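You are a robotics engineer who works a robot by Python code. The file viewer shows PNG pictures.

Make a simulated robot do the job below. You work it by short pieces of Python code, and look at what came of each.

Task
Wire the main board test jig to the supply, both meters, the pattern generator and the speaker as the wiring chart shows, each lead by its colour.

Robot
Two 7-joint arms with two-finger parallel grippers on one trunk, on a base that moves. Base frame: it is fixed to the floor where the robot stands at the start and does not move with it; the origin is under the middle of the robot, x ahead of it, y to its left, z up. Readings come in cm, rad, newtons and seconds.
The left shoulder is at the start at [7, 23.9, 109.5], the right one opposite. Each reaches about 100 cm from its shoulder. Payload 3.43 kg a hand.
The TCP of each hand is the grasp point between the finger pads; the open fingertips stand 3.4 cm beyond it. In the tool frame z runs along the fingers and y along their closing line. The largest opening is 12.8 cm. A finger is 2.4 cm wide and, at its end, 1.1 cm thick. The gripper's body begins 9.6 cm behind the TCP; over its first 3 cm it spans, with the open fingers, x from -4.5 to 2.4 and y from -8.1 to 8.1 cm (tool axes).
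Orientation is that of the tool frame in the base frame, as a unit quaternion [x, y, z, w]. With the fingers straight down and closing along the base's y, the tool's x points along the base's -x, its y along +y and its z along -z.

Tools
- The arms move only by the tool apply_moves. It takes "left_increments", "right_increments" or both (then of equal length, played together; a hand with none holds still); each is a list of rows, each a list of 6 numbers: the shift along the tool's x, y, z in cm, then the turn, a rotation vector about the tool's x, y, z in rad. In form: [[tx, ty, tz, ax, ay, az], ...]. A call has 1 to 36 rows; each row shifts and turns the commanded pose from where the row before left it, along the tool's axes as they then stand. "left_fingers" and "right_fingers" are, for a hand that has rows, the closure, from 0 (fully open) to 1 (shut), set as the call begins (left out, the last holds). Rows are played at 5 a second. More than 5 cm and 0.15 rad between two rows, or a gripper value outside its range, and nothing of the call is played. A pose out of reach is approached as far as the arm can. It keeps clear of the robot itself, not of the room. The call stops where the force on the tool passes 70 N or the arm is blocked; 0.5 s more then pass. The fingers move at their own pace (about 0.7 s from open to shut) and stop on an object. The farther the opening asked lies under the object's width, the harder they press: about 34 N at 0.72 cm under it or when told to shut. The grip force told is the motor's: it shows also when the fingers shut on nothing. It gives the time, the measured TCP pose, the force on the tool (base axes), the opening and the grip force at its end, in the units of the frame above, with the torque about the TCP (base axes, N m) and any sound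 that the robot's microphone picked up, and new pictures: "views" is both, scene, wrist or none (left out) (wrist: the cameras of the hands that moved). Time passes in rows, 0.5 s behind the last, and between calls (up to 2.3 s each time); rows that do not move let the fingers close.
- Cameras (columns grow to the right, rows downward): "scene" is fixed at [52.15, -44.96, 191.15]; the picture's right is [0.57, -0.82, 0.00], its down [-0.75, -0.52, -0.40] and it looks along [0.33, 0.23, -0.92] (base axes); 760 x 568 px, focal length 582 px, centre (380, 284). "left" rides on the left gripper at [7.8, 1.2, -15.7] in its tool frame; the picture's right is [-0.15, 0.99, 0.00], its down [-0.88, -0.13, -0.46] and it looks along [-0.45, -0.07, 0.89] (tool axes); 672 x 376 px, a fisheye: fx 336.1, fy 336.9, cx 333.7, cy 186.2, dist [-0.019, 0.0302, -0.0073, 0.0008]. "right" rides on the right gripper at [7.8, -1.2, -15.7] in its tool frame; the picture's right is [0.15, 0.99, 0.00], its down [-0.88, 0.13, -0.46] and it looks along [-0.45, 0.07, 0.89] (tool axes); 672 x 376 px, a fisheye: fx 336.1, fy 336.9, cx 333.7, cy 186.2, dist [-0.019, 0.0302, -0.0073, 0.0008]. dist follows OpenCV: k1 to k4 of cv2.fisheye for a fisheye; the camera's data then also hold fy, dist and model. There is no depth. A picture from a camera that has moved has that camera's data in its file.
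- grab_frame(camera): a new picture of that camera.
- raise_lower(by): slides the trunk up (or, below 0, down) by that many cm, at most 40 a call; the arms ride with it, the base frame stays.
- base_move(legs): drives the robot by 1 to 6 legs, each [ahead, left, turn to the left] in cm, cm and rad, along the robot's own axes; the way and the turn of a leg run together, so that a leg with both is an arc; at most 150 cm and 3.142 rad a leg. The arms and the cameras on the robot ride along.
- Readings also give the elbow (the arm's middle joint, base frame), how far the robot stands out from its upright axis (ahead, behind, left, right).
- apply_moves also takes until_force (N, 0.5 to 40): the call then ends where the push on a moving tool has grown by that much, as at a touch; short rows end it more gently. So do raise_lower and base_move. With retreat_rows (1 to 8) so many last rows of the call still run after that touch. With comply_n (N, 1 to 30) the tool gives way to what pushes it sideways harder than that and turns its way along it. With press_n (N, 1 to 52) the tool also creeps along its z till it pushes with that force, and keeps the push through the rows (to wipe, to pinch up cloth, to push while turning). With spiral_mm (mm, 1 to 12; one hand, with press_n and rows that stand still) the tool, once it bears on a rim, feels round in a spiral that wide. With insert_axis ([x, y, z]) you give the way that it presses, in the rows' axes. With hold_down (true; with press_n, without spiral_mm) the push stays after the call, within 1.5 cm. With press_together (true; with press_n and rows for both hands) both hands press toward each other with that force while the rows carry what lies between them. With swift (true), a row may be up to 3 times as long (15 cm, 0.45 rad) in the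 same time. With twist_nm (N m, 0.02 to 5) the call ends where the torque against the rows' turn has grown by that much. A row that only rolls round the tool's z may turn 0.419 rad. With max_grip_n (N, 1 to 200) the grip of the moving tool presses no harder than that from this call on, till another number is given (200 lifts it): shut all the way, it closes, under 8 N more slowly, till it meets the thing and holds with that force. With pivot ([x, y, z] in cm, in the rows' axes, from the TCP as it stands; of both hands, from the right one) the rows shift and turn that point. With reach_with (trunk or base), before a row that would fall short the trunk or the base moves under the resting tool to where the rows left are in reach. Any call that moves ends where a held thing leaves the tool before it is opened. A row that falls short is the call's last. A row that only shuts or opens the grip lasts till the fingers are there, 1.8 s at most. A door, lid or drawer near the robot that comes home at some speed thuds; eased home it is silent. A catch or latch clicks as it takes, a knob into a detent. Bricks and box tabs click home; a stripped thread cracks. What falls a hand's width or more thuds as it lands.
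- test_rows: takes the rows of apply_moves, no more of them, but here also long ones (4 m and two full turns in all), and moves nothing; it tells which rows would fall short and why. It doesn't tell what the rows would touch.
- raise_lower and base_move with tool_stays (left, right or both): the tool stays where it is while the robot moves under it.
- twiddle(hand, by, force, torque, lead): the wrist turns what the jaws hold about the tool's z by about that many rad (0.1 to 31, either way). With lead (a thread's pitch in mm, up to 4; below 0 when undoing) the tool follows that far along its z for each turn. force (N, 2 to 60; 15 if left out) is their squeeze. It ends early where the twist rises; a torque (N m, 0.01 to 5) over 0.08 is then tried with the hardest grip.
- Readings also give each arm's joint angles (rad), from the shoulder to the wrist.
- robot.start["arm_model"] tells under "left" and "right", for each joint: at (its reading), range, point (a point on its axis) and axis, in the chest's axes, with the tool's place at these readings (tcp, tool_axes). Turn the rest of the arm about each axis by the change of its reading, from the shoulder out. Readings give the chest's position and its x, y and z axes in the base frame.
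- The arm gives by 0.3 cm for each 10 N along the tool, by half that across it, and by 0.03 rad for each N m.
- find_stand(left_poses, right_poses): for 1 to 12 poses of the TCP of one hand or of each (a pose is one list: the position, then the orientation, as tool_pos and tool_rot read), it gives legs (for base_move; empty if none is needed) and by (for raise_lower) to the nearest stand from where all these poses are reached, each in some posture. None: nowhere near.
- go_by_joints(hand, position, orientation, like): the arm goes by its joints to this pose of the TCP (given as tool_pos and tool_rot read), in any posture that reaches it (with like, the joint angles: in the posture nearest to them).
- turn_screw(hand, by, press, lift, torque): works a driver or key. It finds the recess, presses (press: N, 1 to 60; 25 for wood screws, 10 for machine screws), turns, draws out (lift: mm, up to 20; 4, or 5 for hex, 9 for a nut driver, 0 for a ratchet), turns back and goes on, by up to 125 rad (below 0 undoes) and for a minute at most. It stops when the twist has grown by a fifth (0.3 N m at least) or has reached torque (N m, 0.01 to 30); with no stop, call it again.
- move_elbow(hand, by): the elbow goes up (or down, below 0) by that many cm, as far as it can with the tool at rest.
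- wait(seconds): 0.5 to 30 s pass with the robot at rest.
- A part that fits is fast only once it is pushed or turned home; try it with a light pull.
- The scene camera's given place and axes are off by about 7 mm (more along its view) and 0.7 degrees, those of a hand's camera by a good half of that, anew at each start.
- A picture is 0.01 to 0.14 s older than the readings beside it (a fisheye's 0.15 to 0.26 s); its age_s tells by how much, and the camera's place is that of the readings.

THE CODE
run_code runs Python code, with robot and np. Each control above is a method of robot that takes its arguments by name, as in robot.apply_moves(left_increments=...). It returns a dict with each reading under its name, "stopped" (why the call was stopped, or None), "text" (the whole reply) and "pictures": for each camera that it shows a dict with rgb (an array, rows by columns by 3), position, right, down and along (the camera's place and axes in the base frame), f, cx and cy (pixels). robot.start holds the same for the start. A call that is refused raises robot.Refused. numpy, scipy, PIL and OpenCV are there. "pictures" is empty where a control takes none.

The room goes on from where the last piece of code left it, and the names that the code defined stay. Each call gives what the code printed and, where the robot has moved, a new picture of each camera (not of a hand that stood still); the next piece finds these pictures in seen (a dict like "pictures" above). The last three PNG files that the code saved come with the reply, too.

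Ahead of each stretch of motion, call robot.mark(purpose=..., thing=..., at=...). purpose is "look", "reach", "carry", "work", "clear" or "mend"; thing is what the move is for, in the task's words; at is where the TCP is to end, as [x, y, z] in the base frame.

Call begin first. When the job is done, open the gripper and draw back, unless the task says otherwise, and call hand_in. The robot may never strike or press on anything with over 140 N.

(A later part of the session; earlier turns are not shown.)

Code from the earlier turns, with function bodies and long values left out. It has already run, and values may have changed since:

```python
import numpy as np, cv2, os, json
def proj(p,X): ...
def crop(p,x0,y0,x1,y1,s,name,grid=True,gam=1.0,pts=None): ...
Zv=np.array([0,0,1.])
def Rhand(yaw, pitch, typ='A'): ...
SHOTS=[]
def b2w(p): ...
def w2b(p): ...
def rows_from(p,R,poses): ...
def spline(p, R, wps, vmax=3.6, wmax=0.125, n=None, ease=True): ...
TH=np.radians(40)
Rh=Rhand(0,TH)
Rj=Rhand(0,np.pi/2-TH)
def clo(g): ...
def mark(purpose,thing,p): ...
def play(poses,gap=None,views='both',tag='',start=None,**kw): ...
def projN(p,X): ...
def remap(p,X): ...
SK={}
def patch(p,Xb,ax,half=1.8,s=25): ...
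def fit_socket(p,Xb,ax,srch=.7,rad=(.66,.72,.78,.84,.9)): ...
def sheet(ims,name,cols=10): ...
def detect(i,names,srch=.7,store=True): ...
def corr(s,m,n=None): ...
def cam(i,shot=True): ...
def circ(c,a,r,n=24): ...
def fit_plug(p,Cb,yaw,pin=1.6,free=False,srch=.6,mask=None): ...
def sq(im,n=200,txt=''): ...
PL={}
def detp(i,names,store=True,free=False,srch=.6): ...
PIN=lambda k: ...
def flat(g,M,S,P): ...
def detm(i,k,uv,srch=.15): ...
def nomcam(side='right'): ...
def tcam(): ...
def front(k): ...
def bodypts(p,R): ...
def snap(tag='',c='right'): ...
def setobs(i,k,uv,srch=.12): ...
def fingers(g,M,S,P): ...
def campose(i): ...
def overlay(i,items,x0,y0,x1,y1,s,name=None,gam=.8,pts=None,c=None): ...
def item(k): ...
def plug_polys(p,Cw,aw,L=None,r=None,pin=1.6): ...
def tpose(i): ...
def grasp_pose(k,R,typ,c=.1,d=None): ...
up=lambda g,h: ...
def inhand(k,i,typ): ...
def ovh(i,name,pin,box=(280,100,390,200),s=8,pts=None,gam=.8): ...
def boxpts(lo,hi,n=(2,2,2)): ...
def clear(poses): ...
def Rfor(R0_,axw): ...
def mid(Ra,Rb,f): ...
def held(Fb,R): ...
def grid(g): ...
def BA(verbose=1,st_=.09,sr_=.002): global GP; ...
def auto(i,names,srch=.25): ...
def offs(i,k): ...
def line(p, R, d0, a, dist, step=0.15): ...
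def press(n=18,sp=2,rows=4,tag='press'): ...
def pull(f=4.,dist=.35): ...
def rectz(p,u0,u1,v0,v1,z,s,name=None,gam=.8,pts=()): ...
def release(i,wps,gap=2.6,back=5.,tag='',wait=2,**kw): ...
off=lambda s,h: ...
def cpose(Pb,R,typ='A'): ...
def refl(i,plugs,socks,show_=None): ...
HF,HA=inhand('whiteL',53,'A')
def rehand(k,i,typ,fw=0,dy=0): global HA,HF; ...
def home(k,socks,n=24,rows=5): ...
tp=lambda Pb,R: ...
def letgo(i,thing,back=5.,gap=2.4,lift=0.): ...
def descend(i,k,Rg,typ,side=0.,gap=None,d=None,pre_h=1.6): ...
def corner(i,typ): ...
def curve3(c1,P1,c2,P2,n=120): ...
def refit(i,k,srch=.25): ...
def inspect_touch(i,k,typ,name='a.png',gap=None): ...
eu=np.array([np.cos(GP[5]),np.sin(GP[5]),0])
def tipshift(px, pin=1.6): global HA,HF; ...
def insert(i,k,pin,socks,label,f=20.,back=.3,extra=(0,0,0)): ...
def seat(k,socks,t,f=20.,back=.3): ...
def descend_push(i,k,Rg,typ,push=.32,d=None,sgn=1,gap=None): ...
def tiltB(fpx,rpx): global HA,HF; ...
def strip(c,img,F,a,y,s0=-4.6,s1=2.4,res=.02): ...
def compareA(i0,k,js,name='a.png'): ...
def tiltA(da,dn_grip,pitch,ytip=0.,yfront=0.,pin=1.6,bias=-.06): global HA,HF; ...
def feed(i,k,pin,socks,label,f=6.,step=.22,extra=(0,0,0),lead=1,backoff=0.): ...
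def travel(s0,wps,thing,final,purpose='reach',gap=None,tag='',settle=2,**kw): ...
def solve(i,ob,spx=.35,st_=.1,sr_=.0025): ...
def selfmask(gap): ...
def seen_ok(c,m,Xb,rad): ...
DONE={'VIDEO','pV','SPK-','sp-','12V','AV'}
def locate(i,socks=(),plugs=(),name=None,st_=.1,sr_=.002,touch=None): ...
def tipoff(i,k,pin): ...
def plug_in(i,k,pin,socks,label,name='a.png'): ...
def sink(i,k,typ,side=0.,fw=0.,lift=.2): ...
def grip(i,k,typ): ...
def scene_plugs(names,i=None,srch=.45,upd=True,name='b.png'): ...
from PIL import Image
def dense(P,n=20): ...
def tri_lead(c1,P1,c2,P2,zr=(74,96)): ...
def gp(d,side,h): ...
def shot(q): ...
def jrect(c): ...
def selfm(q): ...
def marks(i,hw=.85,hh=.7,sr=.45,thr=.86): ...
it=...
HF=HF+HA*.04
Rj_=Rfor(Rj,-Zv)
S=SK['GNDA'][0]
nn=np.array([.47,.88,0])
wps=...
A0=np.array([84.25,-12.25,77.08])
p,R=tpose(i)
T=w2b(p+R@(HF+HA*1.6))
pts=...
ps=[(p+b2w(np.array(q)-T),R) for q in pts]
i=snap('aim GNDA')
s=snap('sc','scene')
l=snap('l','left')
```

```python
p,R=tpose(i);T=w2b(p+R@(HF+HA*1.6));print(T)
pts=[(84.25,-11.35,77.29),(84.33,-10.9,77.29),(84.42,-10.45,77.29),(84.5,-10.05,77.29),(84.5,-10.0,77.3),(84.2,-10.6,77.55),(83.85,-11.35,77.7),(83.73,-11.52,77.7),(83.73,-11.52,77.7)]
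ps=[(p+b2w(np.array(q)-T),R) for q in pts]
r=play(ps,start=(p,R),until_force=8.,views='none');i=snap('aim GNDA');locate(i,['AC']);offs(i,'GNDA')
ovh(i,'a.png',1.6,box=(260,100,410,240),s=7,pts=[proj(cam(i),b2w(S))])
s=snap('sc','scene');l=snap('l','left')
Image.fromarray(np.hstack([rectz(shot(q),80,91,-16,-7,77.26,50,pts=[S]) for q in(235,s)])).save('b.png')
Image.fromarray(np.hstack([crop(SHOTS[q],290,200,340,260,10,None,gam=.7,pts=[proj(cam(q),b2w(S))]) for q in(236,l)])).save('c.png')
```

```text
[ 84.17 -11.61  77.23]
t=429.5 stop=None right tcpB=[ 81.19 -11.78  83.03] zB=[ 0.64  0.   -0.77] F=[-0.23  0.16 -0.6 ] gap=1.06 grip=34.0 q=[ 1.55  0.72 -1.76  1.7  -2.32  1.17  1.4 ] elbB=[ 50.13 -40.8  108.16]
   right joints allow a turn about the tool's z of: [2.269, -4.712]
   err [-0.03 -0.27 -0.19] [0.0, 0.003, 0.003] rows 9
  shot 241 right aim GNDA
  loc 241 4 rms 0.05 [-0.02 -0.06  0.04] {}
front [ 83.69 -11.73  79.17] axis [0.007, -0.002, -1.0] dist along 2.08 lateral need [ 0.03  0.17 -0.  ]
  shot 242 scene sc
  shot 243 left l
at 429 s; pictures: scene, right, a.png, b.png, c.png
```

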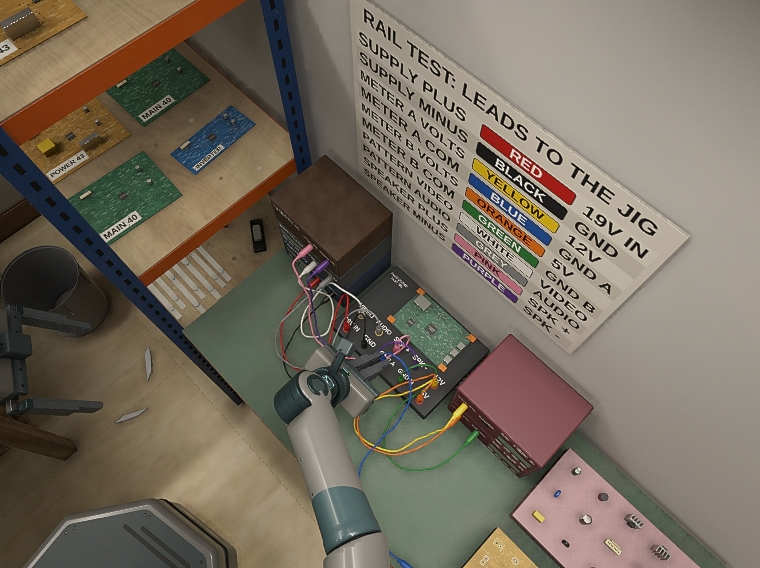

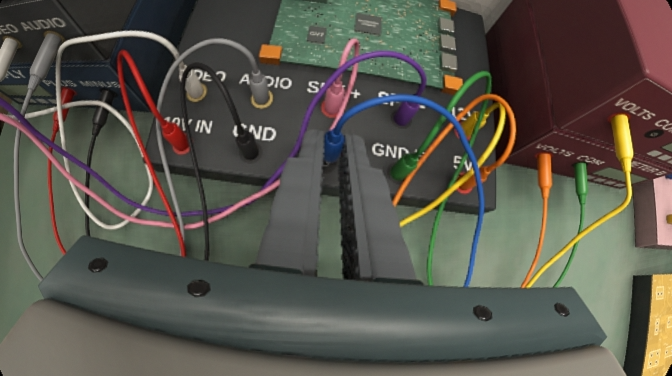

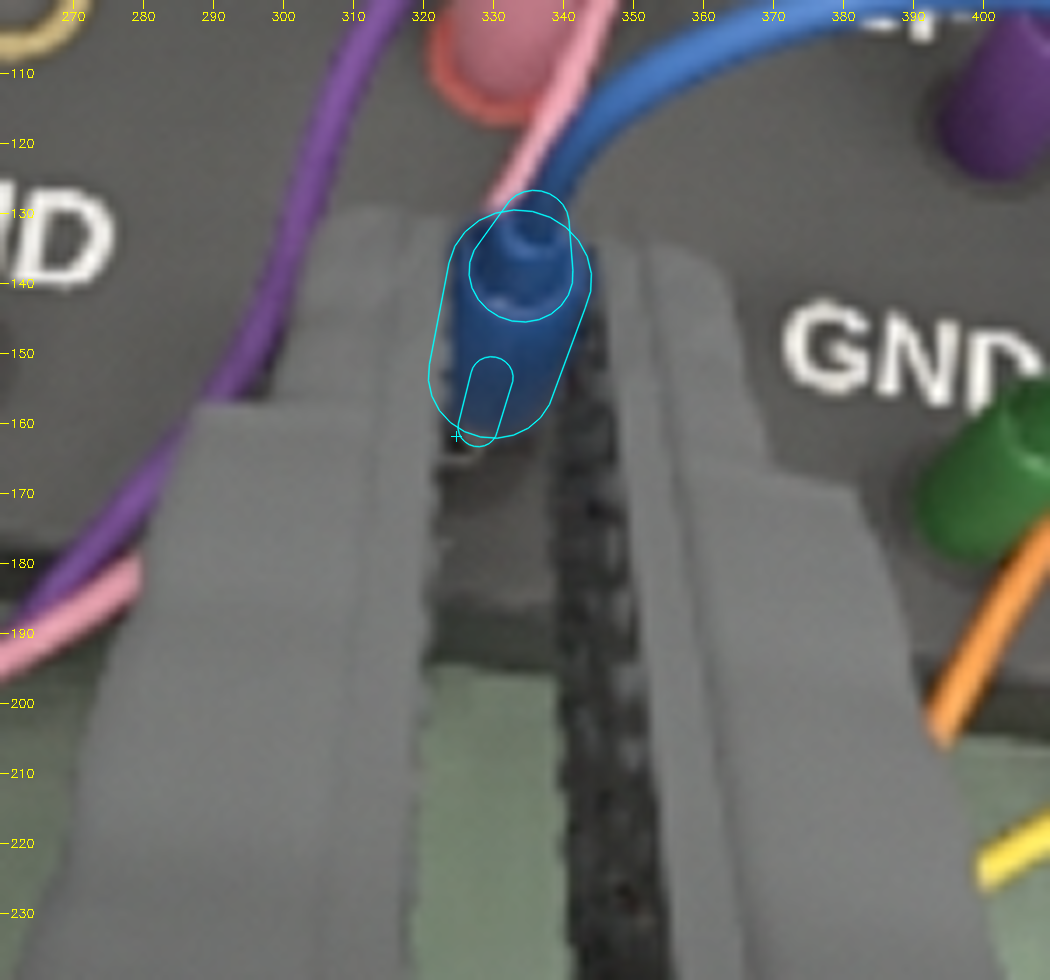

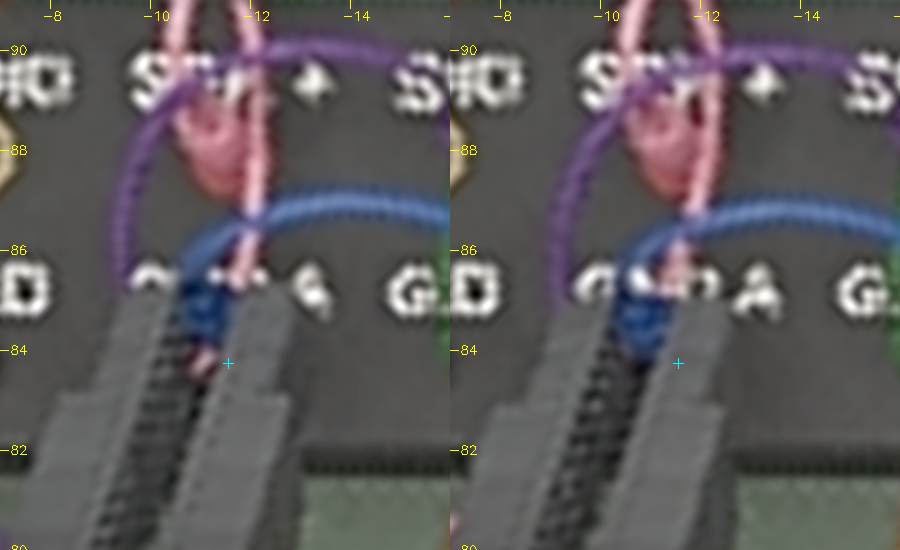

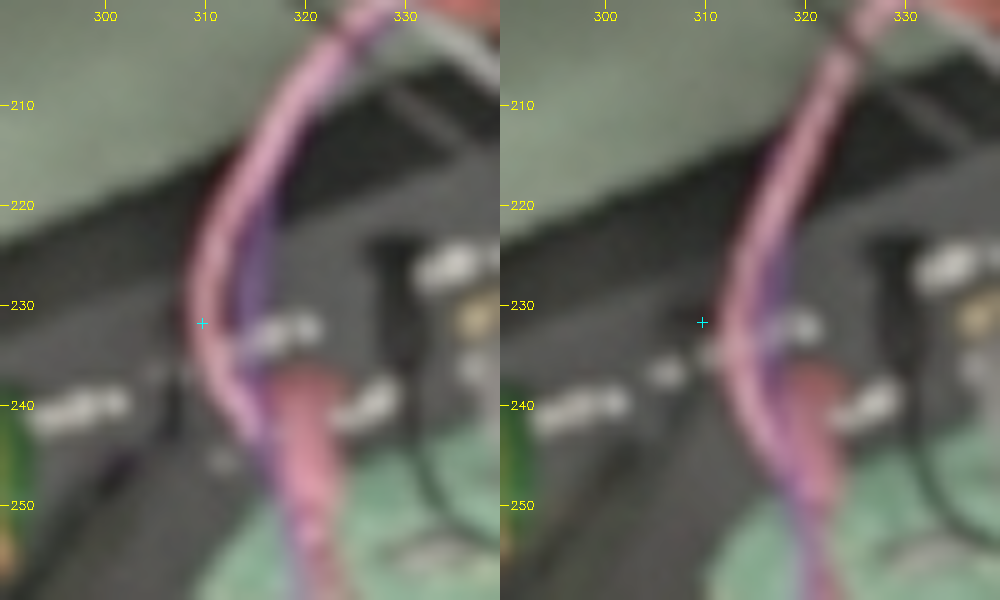

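```python
socks=['AC']
j=plug_in(i,'GNDA',1.6,socks,"blue plug into jig GND A")
s=snap('sc','scene');l=snap('l','left')
rectz(shot(s),55,80,-48,-18,74.7,30,'b.png',pts=[PL['blueR'][0]]);pass
```

```text
tip gap 0.48 side [0.03 0.17 0.  ]
t=430.1 stop=None right tcpB=[ 81.25 -11.59  82.9 ] zB=[ 0.64  0.   -0.77] F=[-0.16 -0.23 -0.6 ] gap=1.06 grip=34.3 q=[ 1.55  0.71 -1.76  1.7  -2.32  1.17  1.4 ] elbB=[ 50.02 -40.89 108.44]
   right joints allow a turn about the tool's z of: [2.269, -4.712]
   err [ 0.03  0.01 -0.11] [0.003, 0.002, 0.001] rows 2
  shot 244 right aim GNDA
  loc 244 5 rms 0.06 [-0.02 -0.   -0.02] {}
tip gap 0.37 side [0.03 0.1  0.  ]
tip gap 0.37 side [0.02 0.07 0.  ]
t=432.7 stop=stopped in row 10 (right hand): the force on the tool changed by as much as was asked; the commanded pose now lies on the row's line, as far along as the tool got right tcpB=[ 81.27 -11.47  81.64] zB=[ 0.64 -0.   -0.77] F=[-1.83 -0.55  0.6 ] gap=1.06 grip=34.0 q=[ 1.52  0.7  -1.76  1.68 -2.34  1.16  1.4 ] elbB=[ 50.11 -40.47 107.28]
   right joints allow a turn about the tool's z of: [2.269, -4.887] | stopped in row 10 (right hand): the force on the tool changed by as much as was asked; the commanded pose now lies on the row's line, as far along as the tool got
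   err [0.04 0.12 0.64] [-0.002, 0.002, -0.0] rows 10
  shot 245 right in GNDA
  loc 245 4 rms 0.04 [ 0.03 -0.05  0.03] {}
front [ 83.7  -11.52  77.73] axis [0.003, -0.003, -1.0] dist along 0.64 lateral need [ 0.03 -0.03  0.  ]
t=436.5 stop=None right tcpB=[ 81.21 -11.62  80.92] zB=[ 0.64  0.   -0.77] F=[ 1.09  0.71 -2.3 ] gap=1.06 grip=34.0 q=[ 1.51  0.7  -1.75  1.68 -2.36  1.16  1.41] elbB=[ 49.87 -40.67 106.77]
   right joints allow a turn about the tool's z of: [2.269, -4.887] | a touch in row 11; it went on from row 14 | heard: snap
  shot 246 right home GNDA
  loc 246 4 rms 0.08 [ 0.06 -0.   -0.05] {}
front [ 83.8  -11.54  77.12] axis [0.006, -0.003, -1.0] dist along 0.03 lateral need [-0.07 -0.02 -0.  ]
SEATED
  shot 247 scene sc
  shot 248 left l
at 436 s; pictures: scene, right, a.png, b.png
```

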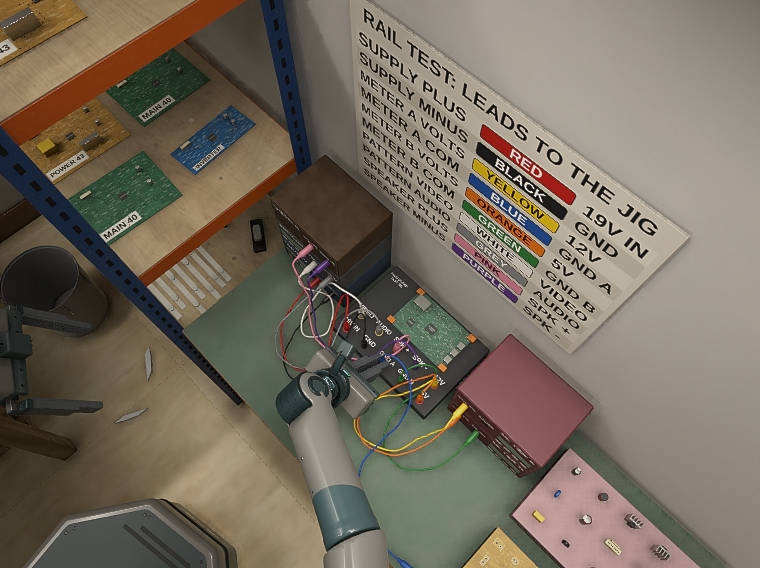

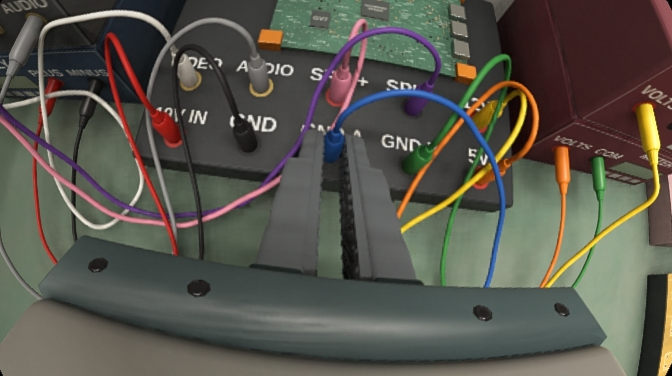

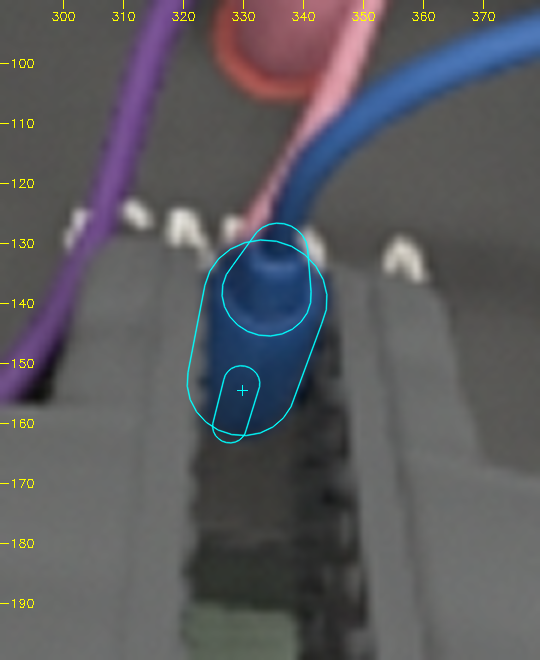

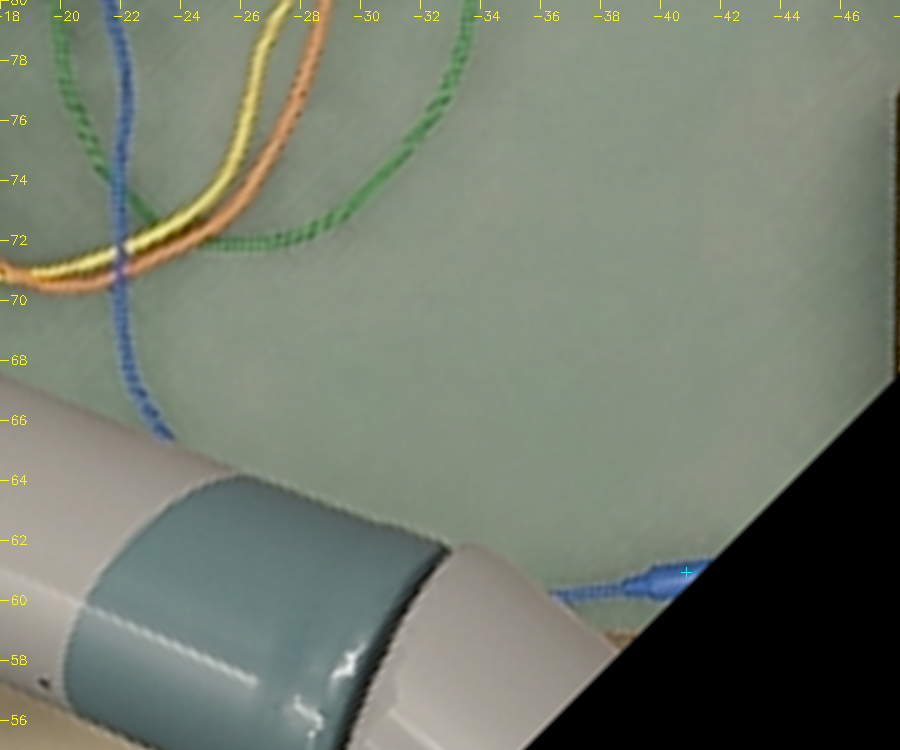

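```python
k='blueR';PL[k]=[np.array([60.72,-40.9,74.7]),-1.44]
Rg=Rhand(PL[k][1],TH,'A');G=grasp_pose(k,Rg,'A',c=0,d=1.9);pre=(G[0]+b2w([0,.3,3.]),Rg)
p,R=tpose(j);e0=(p-R[:,2]*6.5,R)
wps=[tp([72.,-16.,87.],mid(R,Rg,.2)),tp([64.,-30.,85.],mid(R,Rg,.7)),tp([60.7,-39.,80.5],mid(R,Rg,.98)),pre]
ps=spline(*e0,wps);print(clear(ps));t=robot.test_rows(right_increments=rows_from(p,R,[e0]+ps))['text'];print(t[:600])
assert 'every row is in reach' in t
e=letgo(j,"blue lead's plug",back=6.5,gap=1.9)
i=travel(e,wps,"blue lead's right plug",G[0],tag='pre blueR')
USEM=False;locate(i,['AC'],[],name='c.png');refit(i,k,.4)
overlay(i,[item(k)],240,80,430,230,6,'a.png')
```

```text
{}
every row is in reach
t=438.1 stop=None right tcpB=[ 77.34 -11.54  86.14] zB=[ 0.64 -0.   -0.77] F=[-1.02  0.01  0.3 ] gap=1.95 grip=0.1 q=[ 1.59  0.76 -1.73  1.85 -2.3   1.27  1.45] elbB=[ 49.19 -42.62 109.24]
   right joints allow a turn about the tool's z of: [2.269, -4.887]
   err [ 0.23 -0.02  0.13] [0.003, 0.001, -0.0] rows 5
clear {} 14
t=442.1 stop=None right tcpB=[ 60.46 -38.27  80.32] zB=[ 0.1  -0.76 -0.64] F=[0.83 0.46 0.2 ] gap=1.95 grip=0.1 q=[ 1.67  0.9  -2.11  1.97 -2.05  1.92  2.73] elbB=[ 45.66 -48.26 110.65]
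   right joints allow a turn about the tool's z of: [0.349, -5.76]
   err [ 0.05 -0.03  0.08] [0.0, -0.0, -0.001] rows 16
  shot 249 right pre blueR
  nothing to locate by
blueR [ 60.76 -41.06  74.7 ] -1.443 [ 0.04 -0.16] 20.7
at 442 s; pictures: scene, right, a.png
```

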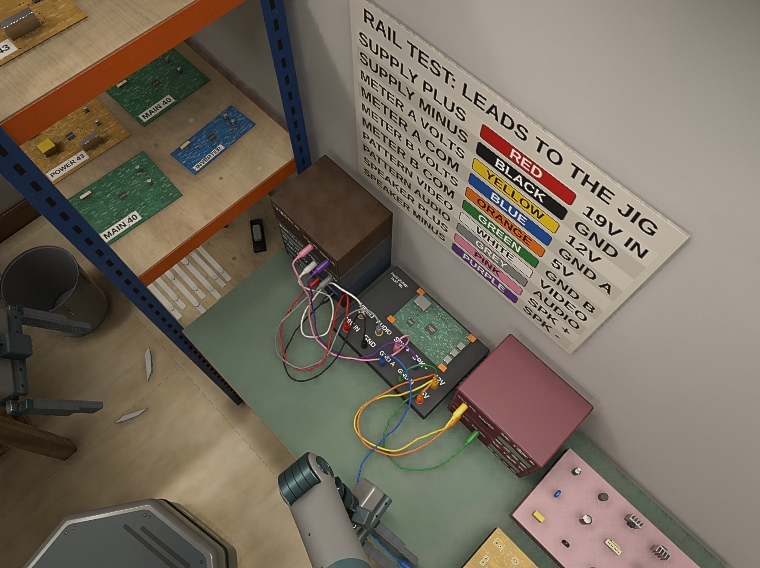

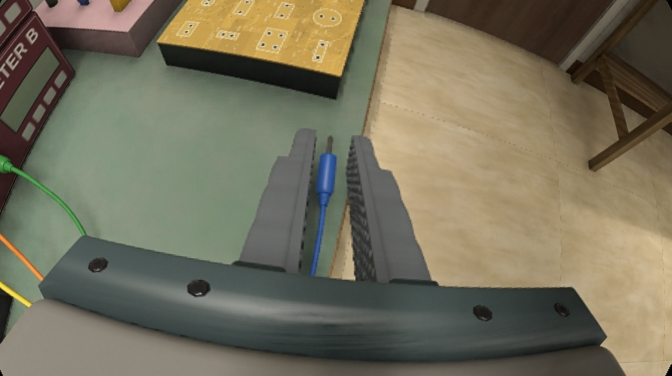

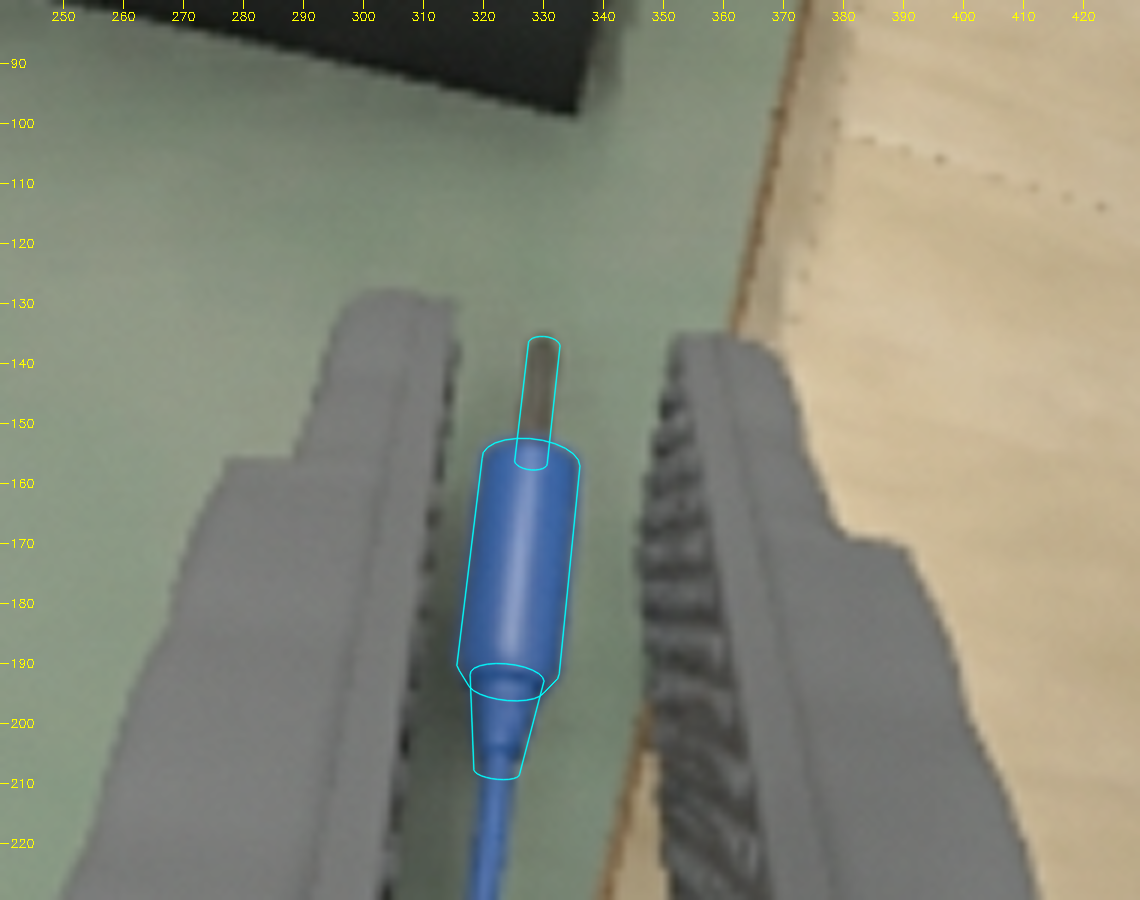

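```python
Rg=Rhand(PL[k][1],TH,'A')
i=descend(i,k,Rg,'A',d=1.92,side=.03)
locate(i,[],['blueR'],touch='A')
h=inspect_touch(i,k,'A','c.png');refit(i,k,.15)
if h<.08:
    it=i;j=grip(i,k,'A');compareA(i,k,[j],'a.png')
    s=snap('sc','scene');crop(SHOTS[s],340,340,500,500,6,'b.png',gam=.7)
```

```text
t=445.1 stop=stopped in row 9 (right hand): the force on the tool changed by as much as was asked; the commanded pose now lies on the row's line, as far along as the tool got right tcpB=[ 60.61 -38.68  77.05] zB=[ 0.1  -0.76 -0.64] F=[ 0.88 -0.34  0.6 ] gap=1.94 grip=0.1 q=[ 1.64  0.88 -2.15  1.93 -2.08  1.87  2.75] elbB=[ 45.89 -47.5  109.18]
   right joints allow a turn about the tool's z of: [0.349, -5.76] | stopped in row 9 (right hand): the force on the tool changed by as much as was asked; the commanded pose now lies on the row's line, as far along as the tool got
   err [ 0.12 -0.    0.21] [-0.001, -0.001, 0.004] rows 10
  shot 250 right touch blueR
  loc 250 1 rms 0.17 [-0.1  -0.13 -0.08] {}
corner [ 60.81 -40.46  74.05] above mat -0.09
d 1.93 side 0.12
blueR [ 60.75 -41.06  74.7 ] -1.44 [-0.01 -0.  ] 21.9
t=446.0 stop=None right tcpB=[ 60.61 -38.72  77.05] zB=[ 0.1  -0.76 -0.64] F=[-0.47  0.32  1.5 ] gap=1.03 grip=34.1 q=[ 1.64  0.89 -2.15  1.93 -2.08  1.87  2.75] elbB=[ 45.92 -47.78 109.41]
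   right joints allow a turn about the tool's z of: [0.349, -5.76]
   err [ 0.05 -0.07 -0.1 ] [0.001, 0.002, 0.0] rows 3
  shot 251 right grip blueR
HF [0.54 0.   4.46] [ 0.64 -0.    0.77]
  shot 252 scene sc
at 446 s; pictures: scene, right, c.png, a.png, b.png
```

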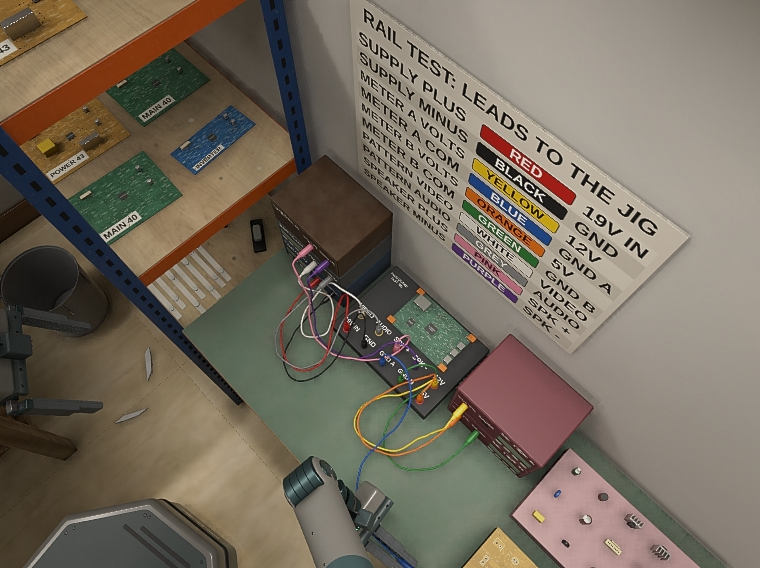

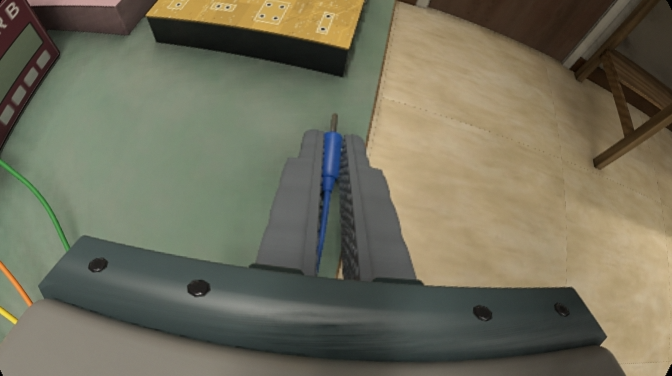

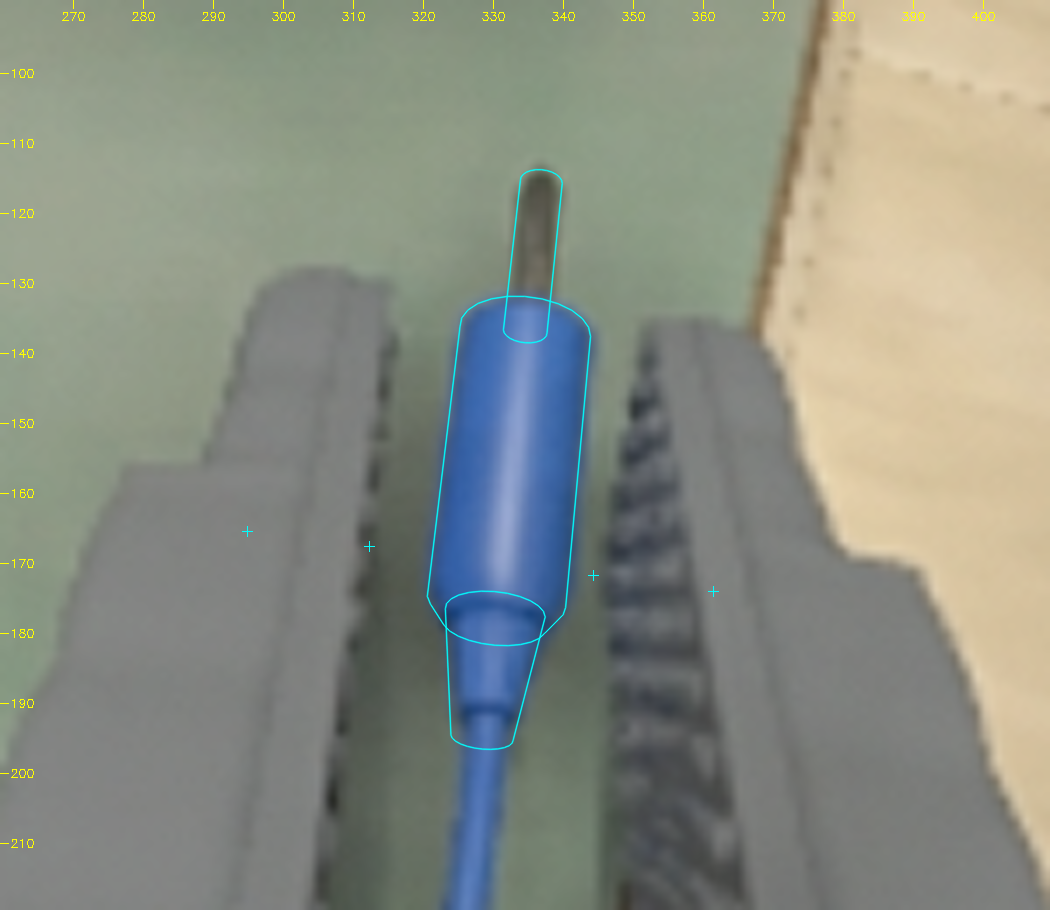

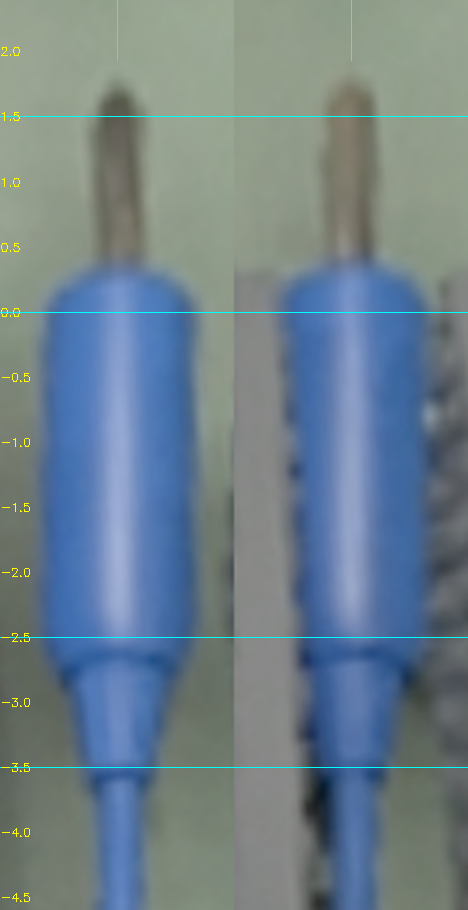

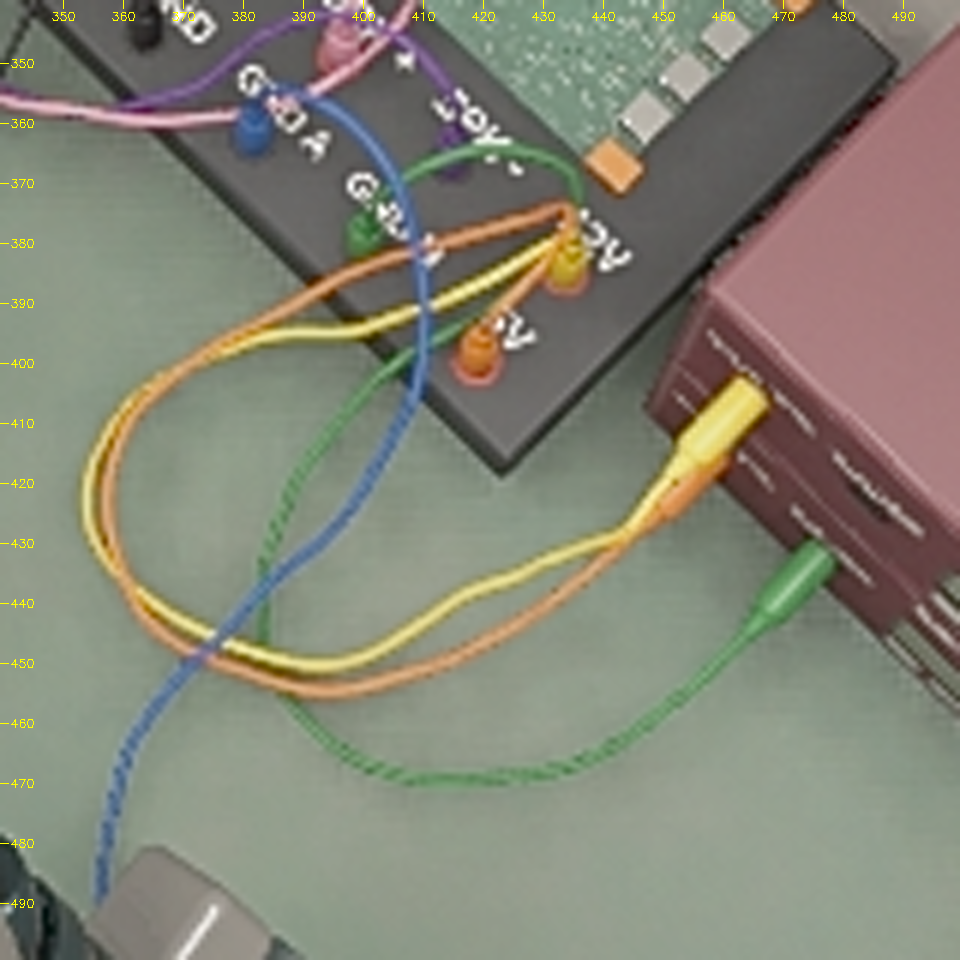

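```python
tiltA(0.01,0.01,0.012,-0.01,0.)
p,R=tpose(it);Rh_=Rfor(Rh,b2w(eu));S=SK['AC'][0]
wps=[(p+Zv*2.5+b2w([.6,.6,0]),R),held([68.,-38.,82.],mid(R,Rh_,.5)),held([77.,-35.,86.3],mid(R,Rh_,.95)),held(S-eu*5.+[0,-.1,.15],Rh_),held(S-eu*2.3,Rh_)]
i=travel((p,R),wps,"blue lead's plug to meter A COM",wps[-1][0],'carry',tag='pre AC')
USEM=True;socks=['AC']
locate(i,socks,name='c.png');offs(i,'AC');ovh(i,'a.png',1.6,box=(260,50,410,200),s=6,pts=[proj(cam(i),b2w(S))])
```

```text
HF [0.53 0.   4.49] [ 0.65 -0.01  0.76]
clear {} 16
t=449.7 stop=None right tcpB=[ 80.76 -34.19  88.87] zB=[ 0.76 -0.01 -0.65] F=[ 0.07 -0.39 -0.4 ] gap=1.03 grip=34.4 q=[ 1.88  1.13 -2.12  1.81 -2.38  0.84  1.31] elbB=[ 38.19 -55.41 113.99]
   right joints allow a turn about the tool's z of: [1.92, -4.538]
   err [-0.01 -0.14 -0.07] [0.002, 0.004, -0.005] rows 18
  shot 253 right pre AC
  loc 253 8 rms 0.05 [-0.08  0.11 -0.03] {}
front [ 84.43 -34.2   86.36] axis [1.0, -0.011, -0.003] dist along 2.4 lateral need [0.   0.11 0.07]
at 450 s; pictures: scene, right, c.png, a.png
```

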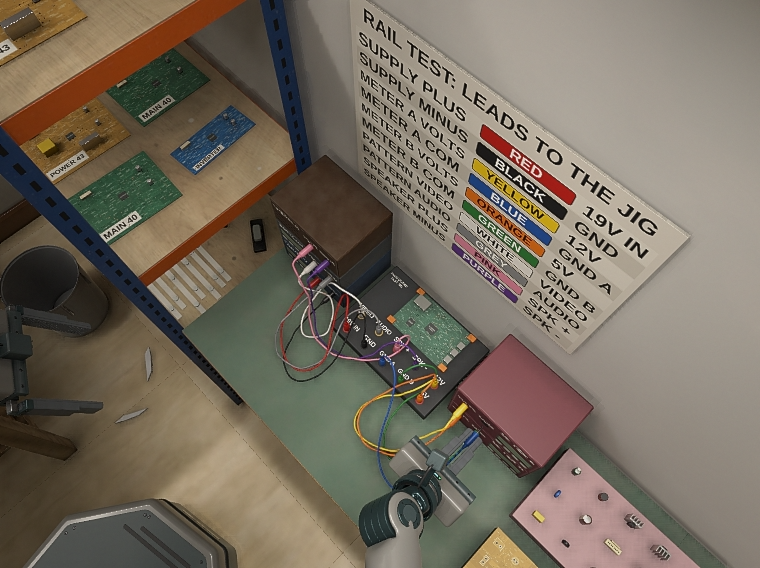

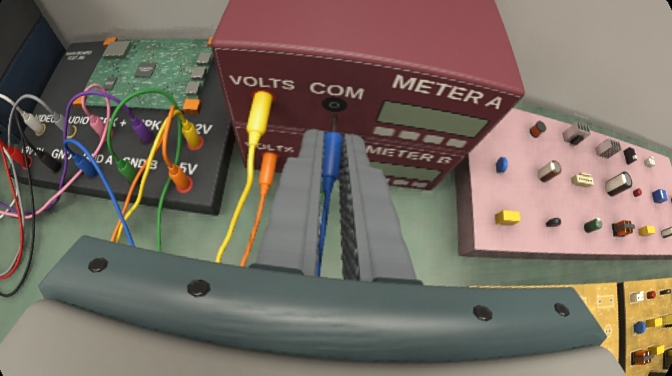

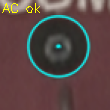

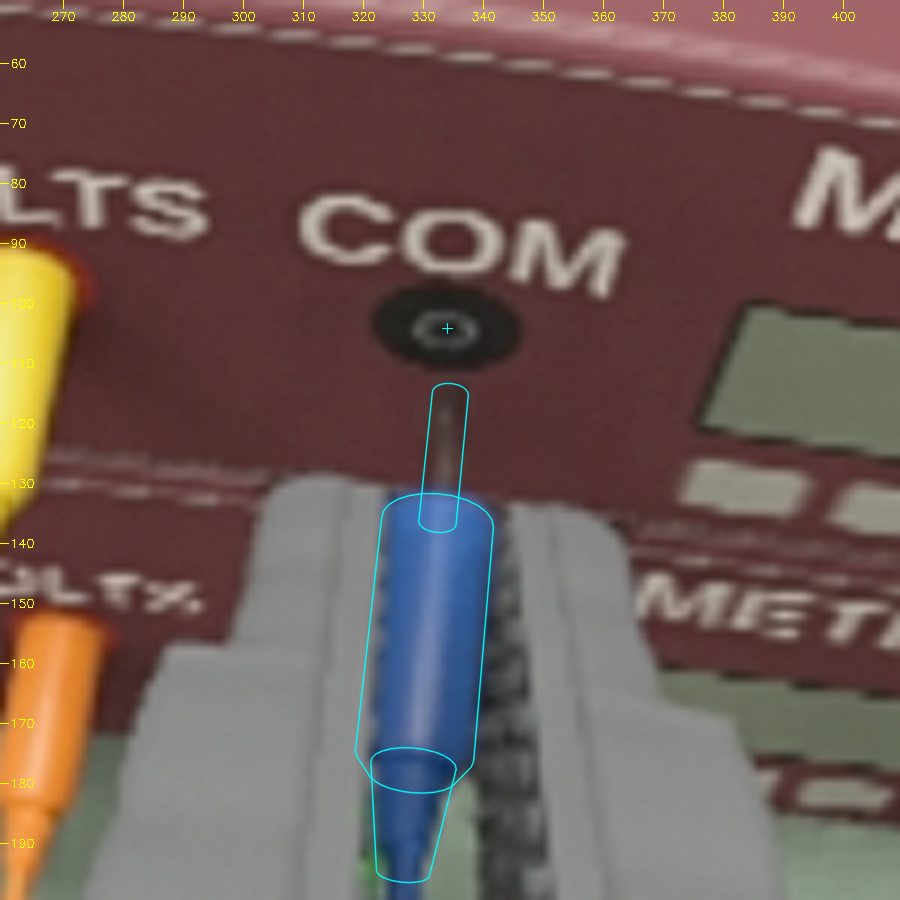

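```python
j=plug_in(i,'AC',1.6,socks,"blue plug into meter A COM");print(sorted(DONE),len(DONE))
```

```text
tip gap 0.8 side [0.   0.1  0.06]
tip gap 0.8 side [0.   0.08 0.05]
t=452.2 stop=stopped in row 10 (right hand): the force on the tool changed by as much as was asked; the commanded pose now lies on the row's line, as far along as the tool got right tcpB=[ 82.67 -34.04  88.81] zB=[ 0.76 -0.01 -0.65] F=[ 0.63  0.42 -0.9 ] gap=1.03 grip=34.1 q=[ 1.86  1.1  -2.1   1.75 -2.35  0.81  1.28] elbB=[ 39.24 -54.51 114.15]
   right joints allow a turn about the tool's z of: [1.92, -4.538] | stopped in row 10 (right hand): the force on the tool changed by as much as was asked; the commanded pose now lies on the row's line, as far along as the tool got
   err [-0.34  0.04 -0.13] [0.002, 0.001, 0.0] rows 10
  shot 254 right in AC
  loc 254 9 rms 0.08 [-0.05 -0.07  0.01] {}
front [ 86.31 -34.09  86.38] axis [1.0, -0.011, -0.001] dist along 0.52 lateral need [-0.   -0.03  0.04]
t=454.9 stop=None right tcpB=[ 83.05 -34.01  88.91] zB=[ 0.76 -0.01 -0.66] F=[ 1.22  0.54 -1.8 ] gap=1.03 grip=33.8 q=[ 1.85  1.09 -2.09  1.73 -2.33  0.8   1.25] elbB=[ 39.54 -54.32 113.77]
   right joints allow a turn about the tool's z of: [1.92, -4.538] | a touch in row 9; it went on from row 14 | heard: snap
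  shot 255 right home AC
  loc 255 7 rms 0.12 [-0.01 -0.    0.02] {}
front [ 86.8  -34.09  86.32] axis [1.0, -0.007, -0.007] dist along 0.02 lateral need [ 0.   -0.03  0.09]
SEATED
['12V', '19V', '5V', 'AC', 'AUDIO', 'AV', 'BC', 'BV', 'GND', 'GNDA', 'GNDB', 'SPK+', 'SPK-', 'VIDEO', 'pA', 'pV', 'sp+', 'sp-', 'su+', 'su-'] 20
at 455 s; pictures: scene, right, a.png
```

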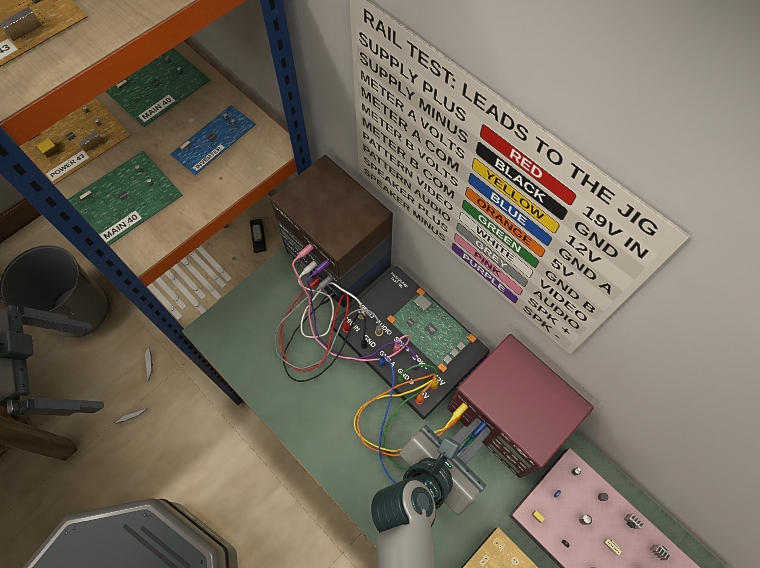

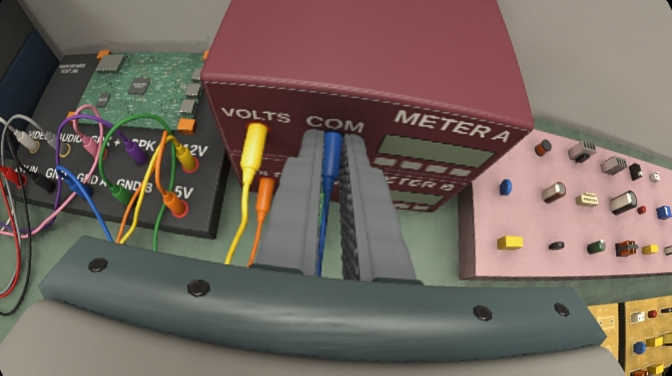

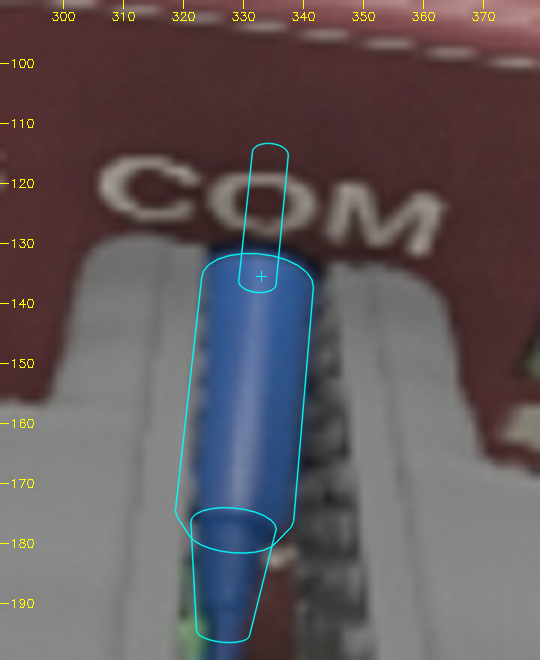

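```python
p,R=tpose(j);e0=(p-R[:,2]*6.,R);Rf=Rhand(.15,np.radians(36),'A')
wps=[tp([74.,-32.,94.],mid(R,Rf,.3)),tp([65.,-26.,96.],Rf)]
ps=spline(*e0,wps);print(clear(ps));t=robot.test_rows(right_increments=rows_from(p,R,[e0]+ps))['text'];print(t[:600])
assert 'every row is in reach' in t
e=letgo(j,"blue lead's plug",back=6.,gap=2.4)
i=travel(e,wps,"the wired jig",wps[-1][0],'clear',gap=12.8,tag='end')
s=snap('sc','scene');l=snap('l','left')
Image.fromarray(SHOTS[i]['rgb']).resize((1680,940),Image.LANCZOS).save('a.png')
crop(SHOTS[s],250,220,530,510,4,'b.png',gam=.75,grid=False)
crop(SHOTS[l],200,140,450,290,5,'c.png',gam=.75,grid=False);pass
```

```text
{}
every row is in reach
t=456.9 stop=None right tcpB=[ 78.44 -33.97  92.57] zB=[ 0.75 -0.01 -0.66] F=[-0.53 -0.41 -0.1 ] gap=2.45 grip=0.0 q=[ 1.93  1.19 -2.06  1.9  -2.3   0.93  1.23] elbB=[ 36.32 -56.99 114.45]
   right joints allow a turn about the tool's z of: [1.92, -4.363]
   err [-0.1   0.03 -0.24] [0.003, 0.002, -0.001] rows 5
clear {} 7
t=458.8 stop=None right tcpB=[ 62.43 -26.29  97.59] zB=[ 0.8   0.12 -0.58] F=[ 0.31 -0.55 -0.1 ] gap=12.75 grip=0.0 q=[ 2.03  1.34 -2.    2.47 -2.43  1.19  1.37] elbB=[ 30.26 -60.38 113.58]
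   right joints allow a turn about the tool's z of: [1.571, -4.538]
   err [-0.17  0.07 -0.17] [-0.002, -0.005, -0.005] rows 9
  shot 256 right end
  shot 257 scene sc
  shot 258 left l
at 459 s; pictures: scene, right, a.png, b.png, c.png
```

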